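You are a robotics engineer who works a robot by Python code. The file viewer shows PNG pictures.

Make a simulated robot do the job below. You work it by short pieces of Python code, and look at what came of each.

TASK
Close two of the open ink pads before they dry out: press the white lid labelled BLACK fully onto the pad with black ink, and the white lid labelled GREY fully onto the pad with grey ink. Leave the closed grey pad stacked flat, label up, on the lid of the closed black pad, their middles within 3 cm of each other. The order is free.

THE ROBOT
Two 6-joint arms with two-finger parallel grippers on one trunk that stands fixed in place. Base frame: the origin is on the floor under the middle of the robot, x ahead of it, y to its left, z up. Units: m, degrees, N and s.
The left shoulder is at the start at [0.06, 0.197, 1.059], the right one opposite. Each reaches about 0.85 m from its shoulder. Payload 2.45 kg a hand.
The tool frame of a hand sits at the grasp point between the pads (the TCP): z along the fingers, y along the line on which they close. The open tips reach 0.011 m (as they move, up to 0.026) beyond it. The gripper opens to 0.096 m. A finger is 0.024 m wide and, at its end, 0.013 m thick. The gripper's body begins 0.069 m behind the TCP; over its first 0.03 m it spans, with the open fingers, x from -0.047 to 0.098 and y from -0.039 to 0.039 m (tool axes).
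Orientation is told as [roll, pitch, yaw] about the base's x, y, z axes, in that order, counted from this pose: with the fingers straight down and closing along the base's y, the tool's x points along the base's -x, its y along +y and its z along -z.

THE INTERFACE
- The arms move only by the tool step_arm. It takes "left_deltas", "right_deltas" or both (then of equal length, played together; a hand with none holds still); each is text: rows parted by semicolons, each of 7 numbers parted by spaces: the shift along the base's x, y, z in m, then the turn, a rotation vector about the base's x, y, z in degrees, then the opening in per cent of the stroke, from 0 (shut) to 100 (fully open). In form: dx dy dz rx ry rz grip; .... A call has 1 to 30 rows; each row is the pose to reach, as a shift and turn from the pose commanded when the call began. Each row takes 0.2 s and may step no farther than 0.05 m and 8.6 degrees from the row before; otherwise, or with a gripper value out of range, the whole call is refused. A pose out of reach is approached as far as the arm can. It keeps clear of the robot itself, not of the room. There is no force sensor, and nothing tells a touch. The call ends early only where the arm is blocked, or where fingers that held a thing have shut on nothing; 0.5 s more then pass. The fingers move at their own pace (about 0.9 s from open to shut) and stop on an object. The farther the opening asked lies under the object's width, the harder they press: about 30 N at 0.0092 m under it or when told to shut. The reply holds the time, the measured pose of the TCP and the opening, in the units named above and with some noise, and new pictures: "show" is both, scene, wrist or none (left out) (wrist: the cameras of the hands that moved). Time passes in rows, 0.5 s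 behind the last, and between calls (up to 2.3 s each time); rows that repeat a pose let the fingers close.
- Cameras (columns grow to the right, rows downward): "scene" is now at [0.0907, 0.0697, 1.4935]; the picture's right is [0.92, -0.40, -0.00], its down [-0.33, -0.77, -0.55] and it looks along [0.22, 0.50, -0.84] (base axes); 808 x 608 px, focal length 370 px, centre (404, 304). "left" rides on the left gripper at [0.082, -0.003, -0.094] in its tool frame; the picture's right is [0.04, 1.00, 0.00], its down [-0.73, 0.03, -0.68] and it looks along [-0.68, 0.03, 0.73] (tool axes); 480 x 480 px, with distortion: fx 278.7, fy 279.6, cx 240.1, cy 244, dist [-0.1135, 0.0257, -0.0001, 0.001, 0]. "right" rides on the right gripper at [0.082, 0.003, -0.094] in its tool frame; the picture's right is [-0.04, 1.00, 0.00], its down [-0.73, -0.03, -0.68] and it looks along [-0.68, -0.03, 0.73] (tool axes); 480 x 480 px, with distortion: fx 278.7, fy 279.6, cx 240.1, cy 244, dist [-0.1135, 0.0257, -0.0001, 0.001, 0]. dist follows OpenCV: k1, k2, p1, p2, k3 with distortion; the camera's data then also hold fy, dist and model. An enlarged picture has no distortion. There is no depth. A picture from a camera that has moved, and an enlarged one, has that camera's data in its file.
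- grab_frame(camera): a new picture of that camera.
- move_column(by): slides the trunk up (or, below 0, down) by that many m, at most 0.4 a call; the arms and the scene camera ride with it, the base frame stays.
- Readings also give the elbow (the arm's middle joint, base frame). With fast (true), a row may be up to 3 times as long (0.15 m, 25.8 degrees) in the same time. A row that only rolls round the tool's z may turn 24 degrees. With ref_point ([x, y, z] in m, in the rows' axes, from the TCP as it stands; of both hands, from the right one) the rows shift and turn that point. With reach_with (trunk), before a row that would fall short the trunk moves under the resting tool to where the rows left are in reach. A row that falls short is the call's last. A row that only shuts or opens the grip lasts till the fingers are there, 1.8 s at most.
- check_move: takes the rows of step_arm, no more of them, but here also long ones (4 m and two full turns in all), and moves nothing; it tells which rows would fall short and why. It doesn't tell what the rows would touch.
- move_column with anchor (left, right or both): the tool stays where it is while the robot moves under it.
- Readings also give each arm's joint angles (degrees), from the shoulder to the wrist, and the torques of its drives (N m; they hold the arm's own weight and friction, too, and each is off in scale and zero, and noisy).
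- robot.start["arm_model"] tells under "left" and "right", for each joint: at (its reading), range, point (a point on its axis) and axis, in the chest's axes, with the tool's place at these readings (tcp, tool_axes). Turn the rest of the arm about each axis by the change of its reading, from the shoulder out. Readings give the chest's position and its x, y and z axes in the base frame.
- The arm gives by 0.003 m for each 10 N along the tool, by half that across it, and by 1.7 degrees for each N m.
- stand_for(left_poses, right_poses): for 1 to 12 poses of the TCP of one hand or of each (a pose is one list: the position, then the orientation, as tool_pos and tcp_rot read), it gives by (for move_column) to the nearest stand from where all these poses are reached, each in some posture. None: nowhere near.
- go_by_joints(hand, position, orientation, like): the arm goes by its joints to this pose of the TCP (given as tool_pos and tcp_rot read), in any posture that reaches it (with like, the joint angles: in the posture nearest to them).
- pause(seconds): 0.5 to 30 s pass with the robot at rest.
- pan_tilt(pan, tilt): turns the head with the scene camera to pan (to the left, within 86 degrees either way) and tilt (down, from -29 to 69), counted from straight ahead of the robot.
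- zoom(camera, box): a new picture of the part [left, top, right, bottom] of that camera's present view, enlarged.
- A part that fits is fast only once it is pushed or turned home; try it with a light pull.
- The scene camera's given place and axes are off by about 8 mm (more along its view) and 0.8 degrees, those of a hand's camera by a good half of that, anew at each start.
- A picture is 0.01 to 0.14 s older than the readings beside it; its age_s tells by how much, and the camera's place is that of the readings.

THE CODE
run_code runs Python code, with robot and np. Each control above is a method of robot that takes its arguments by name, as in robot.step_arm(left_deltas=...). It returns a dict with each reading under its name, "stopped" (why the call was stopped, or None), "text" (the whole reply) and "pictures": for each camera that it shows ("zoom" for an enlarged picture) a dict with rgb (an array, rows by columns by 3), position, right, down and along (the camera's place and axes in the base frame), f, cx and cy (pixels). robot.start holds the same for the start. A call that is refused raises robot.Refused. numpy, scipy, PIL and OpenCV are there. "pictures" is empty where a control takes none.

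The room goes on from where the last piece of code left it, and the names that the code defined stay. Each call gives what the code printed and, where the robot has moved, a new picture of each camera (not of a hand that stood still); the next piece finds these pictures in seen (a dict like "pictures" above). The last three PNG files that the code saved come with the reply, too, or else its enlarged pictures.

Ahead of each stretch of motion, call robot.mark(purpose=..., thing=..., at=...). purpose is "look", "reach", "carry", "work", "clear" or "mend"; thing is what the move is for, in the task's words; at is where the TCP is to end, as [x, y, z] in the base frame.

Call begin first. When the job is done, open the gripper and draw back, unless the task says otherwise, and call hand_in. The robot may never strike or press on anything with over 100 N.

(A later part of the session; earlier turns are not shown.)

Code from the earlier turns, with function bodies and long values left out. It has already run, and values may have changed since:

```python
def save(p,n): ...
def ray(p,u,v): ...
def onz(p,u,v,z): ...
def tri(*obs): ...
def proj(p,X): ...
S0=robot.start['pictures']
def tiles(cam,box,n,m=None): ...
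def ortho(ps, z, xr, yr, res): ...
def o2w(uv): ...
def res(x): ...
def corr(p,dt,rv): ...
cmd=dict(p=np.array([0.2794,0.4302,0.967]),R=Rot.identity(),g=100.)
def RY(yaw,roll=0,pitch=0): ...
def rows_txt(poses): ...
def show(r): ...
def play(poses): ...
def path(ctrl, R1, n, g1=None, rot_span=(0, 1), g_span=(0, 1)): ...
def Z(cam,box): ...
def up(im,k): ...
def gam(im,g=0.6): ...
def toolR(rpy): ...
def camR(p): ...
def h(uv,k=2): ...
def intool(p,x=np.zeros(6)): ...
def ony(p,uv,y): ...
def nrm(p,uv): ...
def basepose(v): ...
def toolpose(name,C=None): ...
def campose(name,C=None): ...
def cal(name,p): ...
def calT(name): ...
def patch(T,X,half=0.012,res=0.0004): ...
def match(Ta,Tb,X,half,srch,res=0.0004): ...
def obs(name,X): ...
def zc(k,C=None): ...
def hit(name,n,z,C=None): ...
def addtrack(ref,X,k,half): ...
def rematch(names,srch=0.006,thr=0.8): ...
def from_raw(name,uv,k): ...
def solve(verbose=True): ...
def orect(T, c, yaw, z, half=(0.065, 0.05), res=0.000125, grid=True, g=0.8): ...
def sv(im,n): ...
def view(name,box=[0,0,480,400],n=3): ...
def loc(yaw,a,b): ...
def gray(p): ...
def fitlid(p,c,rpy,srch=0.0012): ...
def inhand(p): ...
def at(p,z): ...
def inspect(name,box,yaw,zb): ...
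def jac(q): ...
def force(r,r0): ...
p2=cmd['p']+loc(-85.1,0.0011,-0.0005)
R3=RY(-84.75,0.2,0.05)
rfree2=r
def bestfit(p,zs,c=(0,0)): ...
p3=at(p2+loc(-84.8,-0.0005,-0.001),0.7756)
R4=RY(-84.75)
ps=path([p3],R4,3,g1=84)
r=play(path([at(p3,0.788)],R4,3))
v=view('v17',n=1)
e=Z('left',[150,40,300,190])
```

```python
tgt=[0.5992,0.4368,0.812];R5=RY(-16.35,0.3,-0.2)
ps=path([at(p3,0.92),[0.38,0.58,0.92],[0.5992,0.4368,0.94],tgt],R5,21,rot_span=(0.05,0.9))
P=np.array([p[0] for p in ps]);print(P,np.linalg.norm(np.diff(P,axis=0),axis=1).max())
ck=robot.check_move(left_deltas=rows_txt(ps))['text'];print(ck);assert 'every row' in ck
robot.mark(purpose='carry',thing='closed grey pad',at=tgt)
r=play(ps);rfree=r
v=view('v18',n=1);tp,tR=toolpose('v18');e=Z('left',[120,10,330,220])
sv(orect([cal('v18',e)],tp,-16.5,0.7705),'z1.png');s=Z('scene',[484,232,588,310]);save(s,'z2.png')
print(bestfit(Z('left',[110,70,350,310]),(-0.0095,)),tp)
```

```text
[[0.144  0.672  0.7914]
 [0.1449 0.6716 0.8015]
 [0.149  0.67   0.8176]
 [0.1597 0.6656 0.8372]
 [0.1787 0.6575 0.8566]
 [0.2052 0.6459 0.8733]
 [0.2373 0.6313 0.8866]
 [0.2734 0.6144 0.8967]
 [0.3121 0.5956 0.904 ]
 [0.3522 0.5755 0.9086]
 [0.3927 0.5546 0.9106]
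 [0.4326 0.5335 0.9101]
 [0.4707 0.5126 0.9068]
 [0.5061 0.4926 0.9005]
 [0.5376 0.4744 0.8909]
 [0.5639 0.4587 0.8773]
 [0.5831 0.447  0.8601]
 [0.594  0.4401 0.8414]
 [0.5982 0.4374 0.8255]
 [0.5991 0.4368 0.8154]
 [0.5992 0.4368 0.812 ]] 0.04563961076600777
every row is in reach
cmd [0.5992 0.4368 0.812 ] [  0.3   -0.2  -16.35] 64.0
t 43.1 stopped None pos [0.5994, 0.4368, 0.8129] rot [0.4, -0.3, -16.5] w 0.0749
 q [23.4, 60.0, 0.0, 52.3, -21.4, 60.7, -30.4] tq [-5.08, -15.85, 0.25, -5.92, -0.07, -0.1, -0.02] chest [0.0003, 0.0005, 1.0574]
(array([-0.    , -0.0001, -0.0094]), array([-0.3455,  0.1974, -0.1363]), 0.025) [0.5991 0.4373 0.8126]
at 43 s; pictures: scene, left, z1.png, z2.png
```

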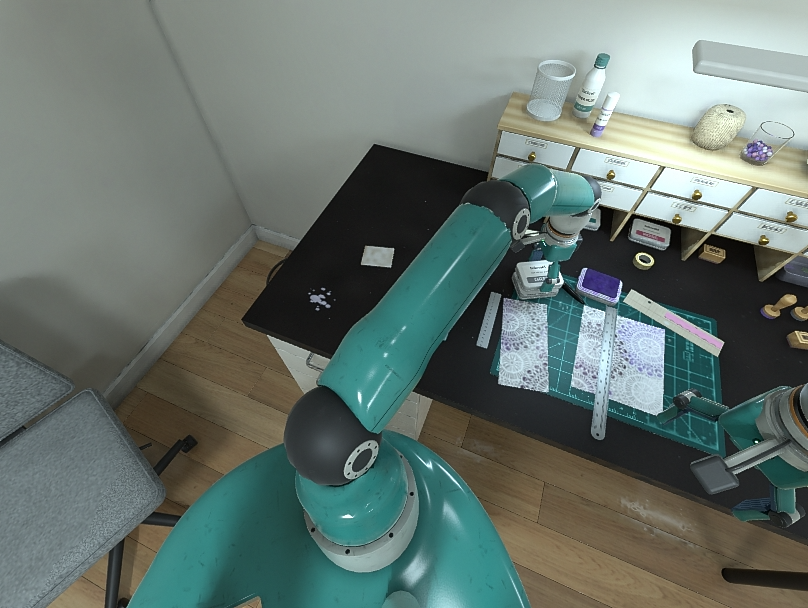

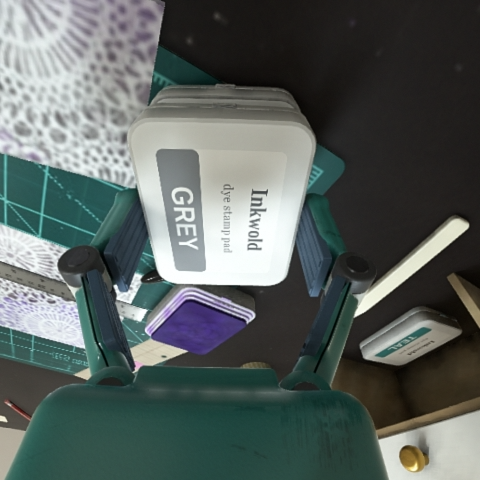

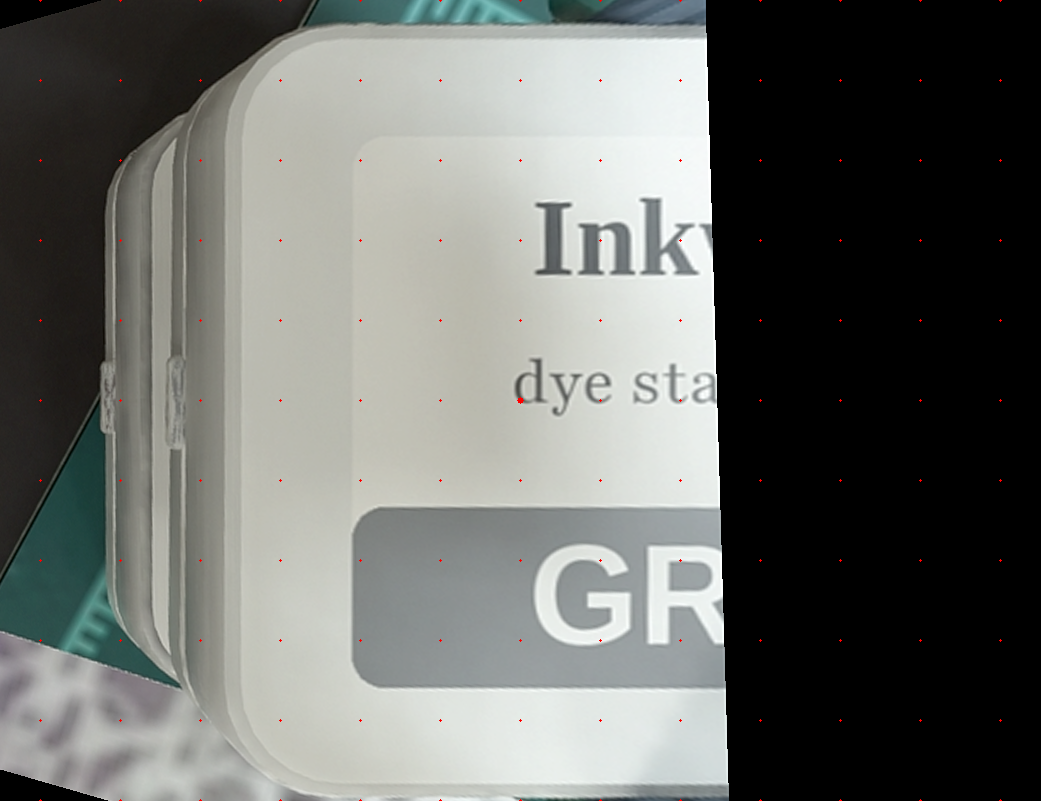

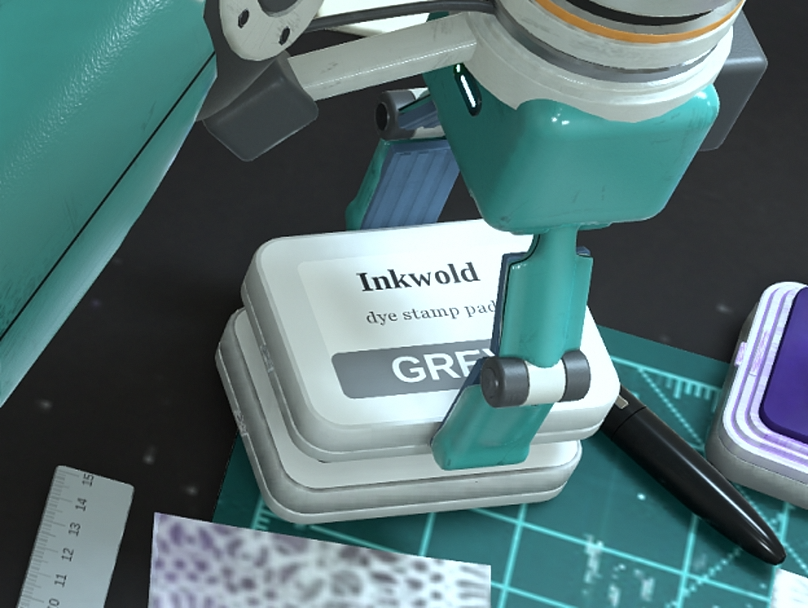

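```python
p4=at(cmd['p'],0.7935)
robot.mark(purpose='carry',thing='closed grey pad',at=list(p4))
r=play(path([p4],R5,5));F=force(r,rfree);print(F)
save(Z('scene',[484,232,588,310]),'z1.png')
```

```text
cmd [0.5992 0.4368 0.7935] [  0.3   -0.2  -16.35] 64.0
t 44.3 stopped None pos [0.5985, 0.4368, 0.7979] rot [0.4, -0.3, -16.3] w 0.0749
 q [23.8, 62.0, 0.0, 51.1, -21.3, 60.0, -30.6] tq [-4.31, -12.96, 0.32, -5.41, -0.14, -0.4, -0.05] chest [-0.0004, 0.0001, 1.0576]
[ 2.2524  0.7877 -5.9501]
at 44 s; pictures: scene, left, z1.png
```

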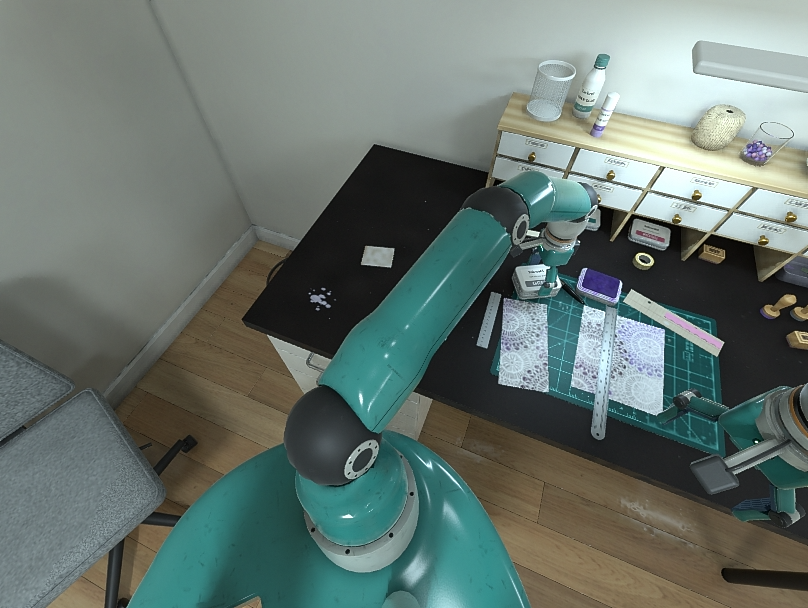

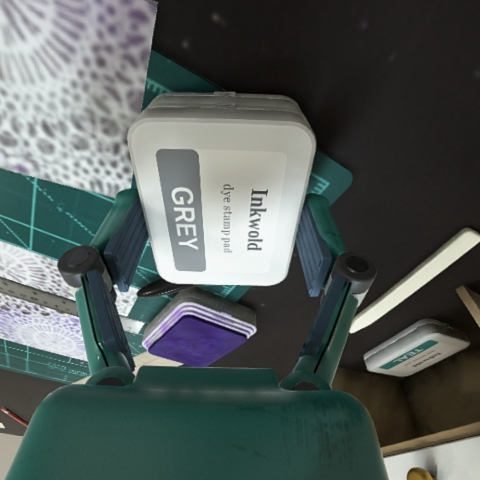

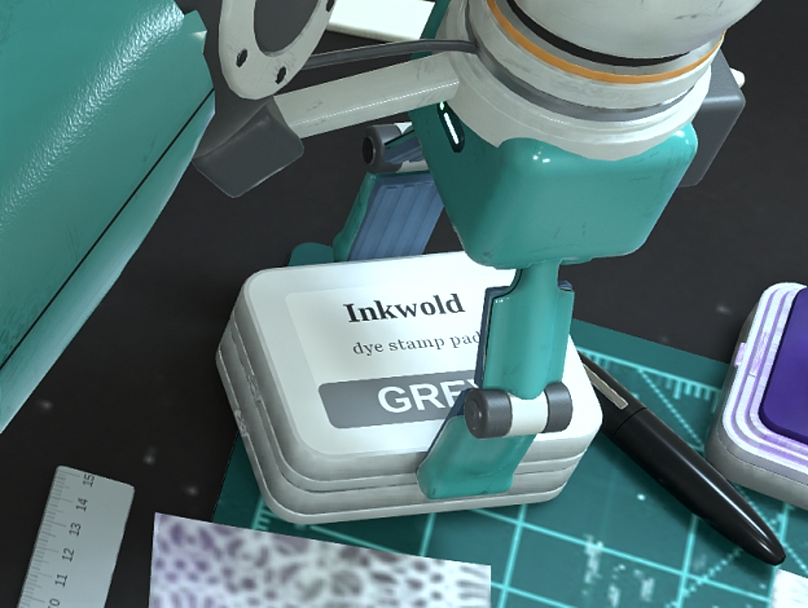

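```python
tgt=[0.49,0.47,0.95]
robot.mark(purpose='clear',thing='closed grey pad',at=tgt)
r=play([(p4,R5,100)])
r=play(path([at(p4,0.92),tgt],R5,9))
s=Z('scene',[484,236,588,314]);save(s,'z1.png')
v=view('v19',n=1);uv=proj(cal('v19',S0['left']),[0.599,0.437,0.775])[0].astype(int)
e=Z('left',[int(uv[0]-65),int(uv[1]-65),int(uv[0]+65),int(uv[1]+65)]);sv(up(e['rgb'],2),'z2.png')
now=robot.grab_frame(camera='scene')['pictures']['scene']
sv(np.vstack([up(S0['scene']['rgb'][170:460,290:808],1.8),up(now['rgb'][170:460,290:808],1.8)]),'z3.png')
```

```text
cmd [0.5992 0.4368 0.7935] [  0.3   -0.2  -16.35] 100
t 45.1 stopped None pos [0.5999, 0.4376, 0.7951] rot [0.4, -0.2, -16.3] w 0.0959
 q [23.9, 62.4, 0.0, 50.8, -21.4, 59.9, -30.6] tq [-5.3, -15.5, 0.35, -5.6, -0.15, -0.11, 0.03] chest [0.0, 0.0003, 1.0574]
cmd [0.49 0.47 0.95] [  0.3   -0.2  -16.35] 100.0
t 47.2 stopped None pos [0.4905, 0.4703, 0.951] rot [0.4, -0.3, -16.3] w 0.0959
 q [26.8, 30.6, 0.0, 80.3, -20.5, 60.9, -34.5] tq [-3.67, -12.06, 0.28, -6.34, -0.06, 0.05, -0.05] chest [0.0001, 0.0004, 1.0574]
at 47 s; pictures: scene, left, z1.png, z2.png, z3.png
```

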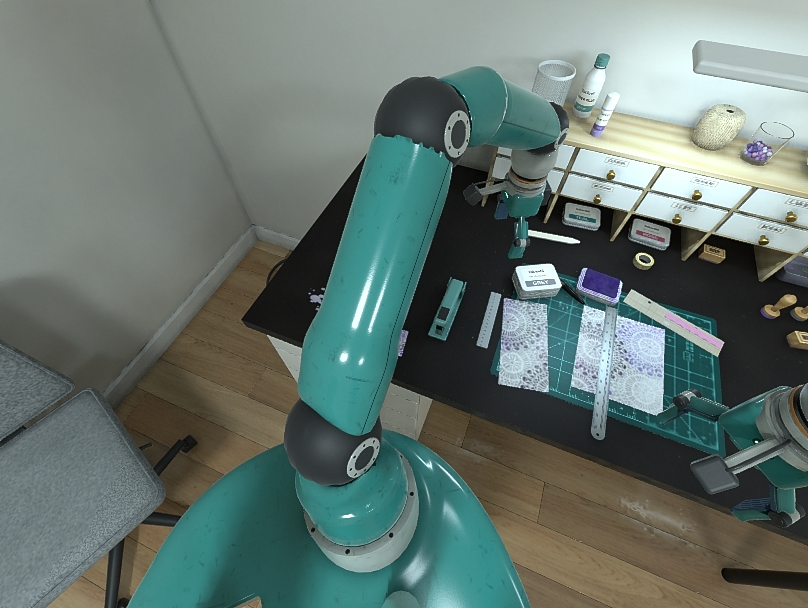

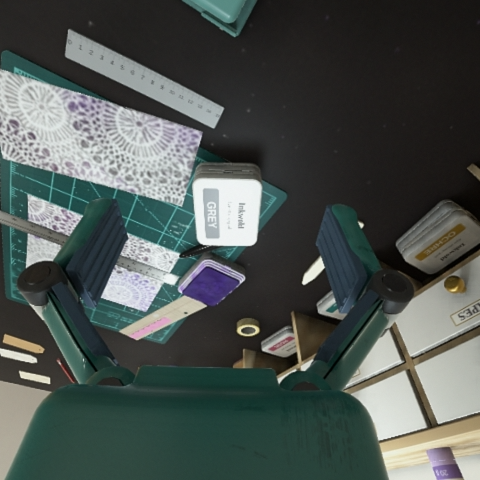

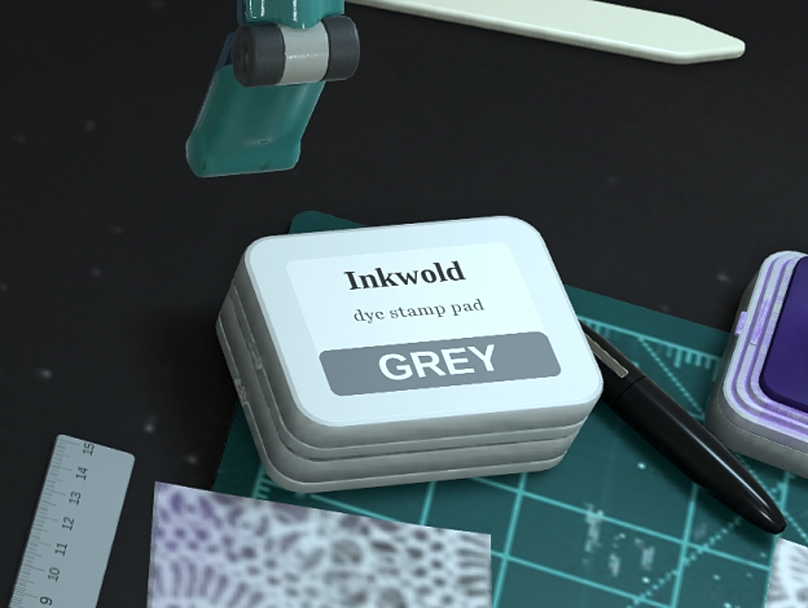

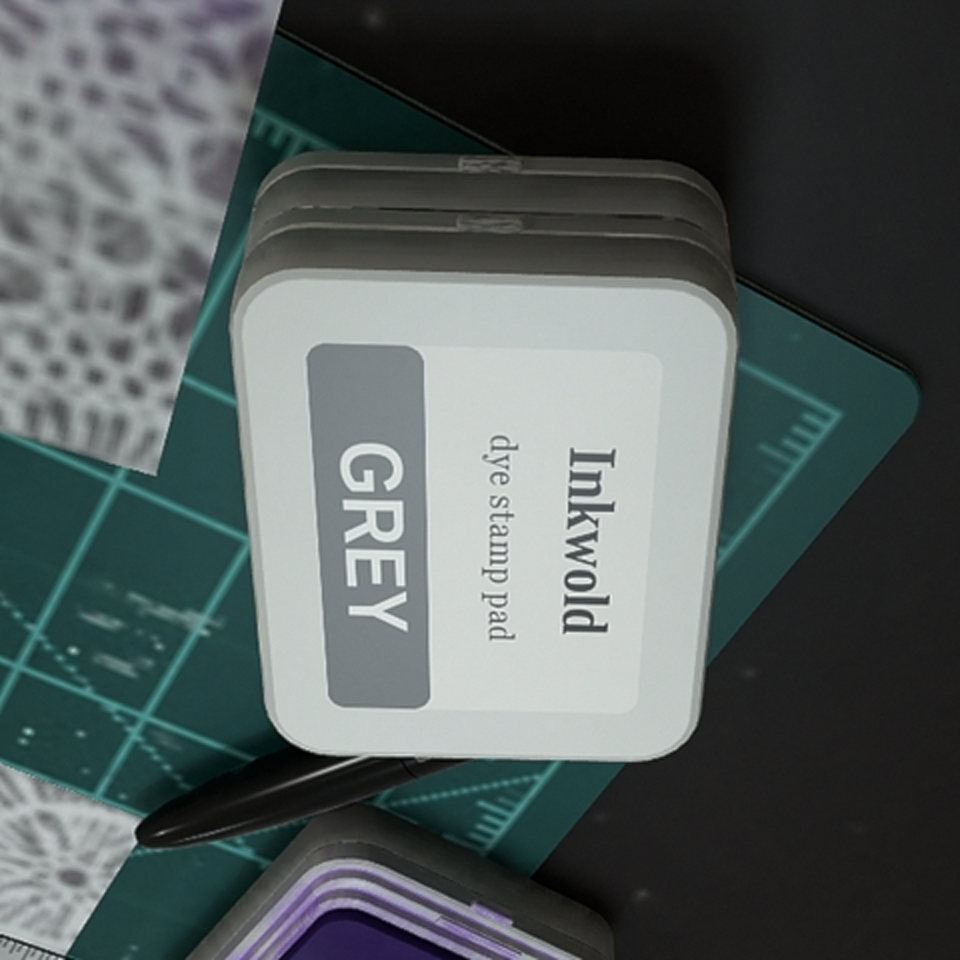

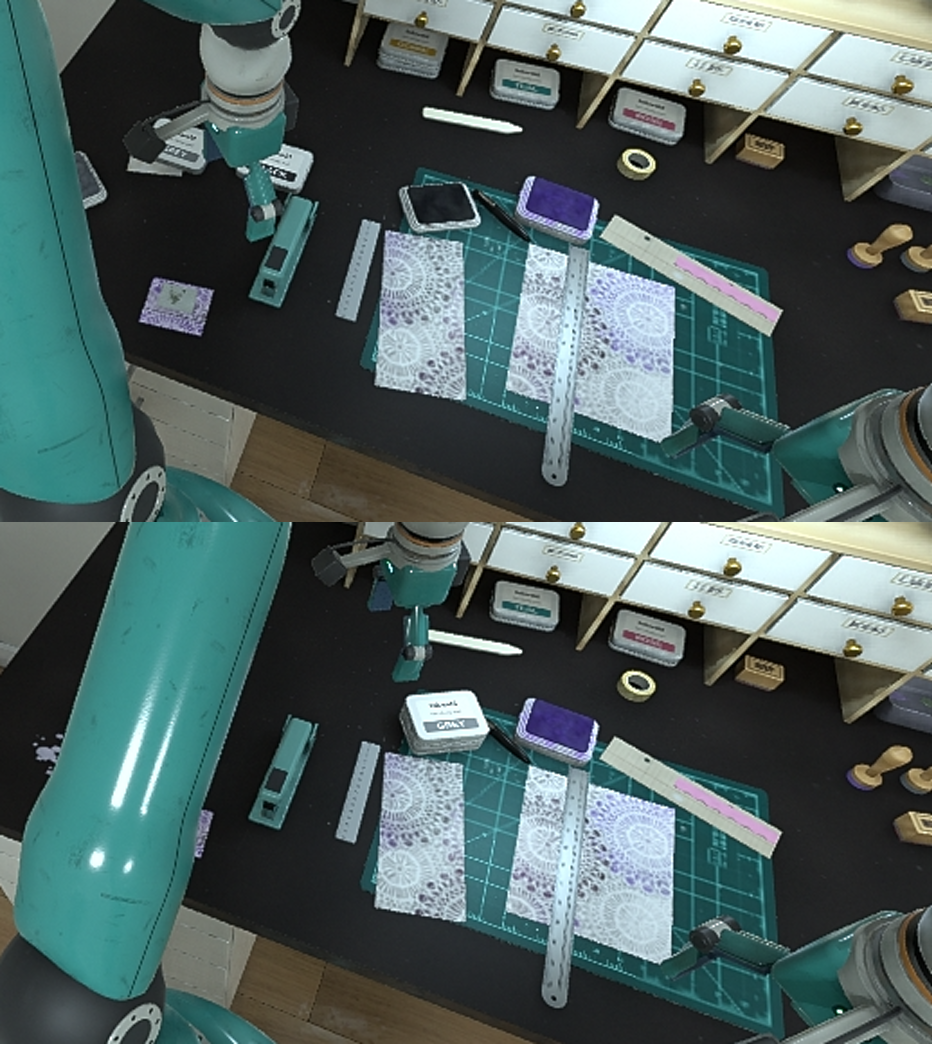

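Request:
hand_in()

```text
Handed in.
```

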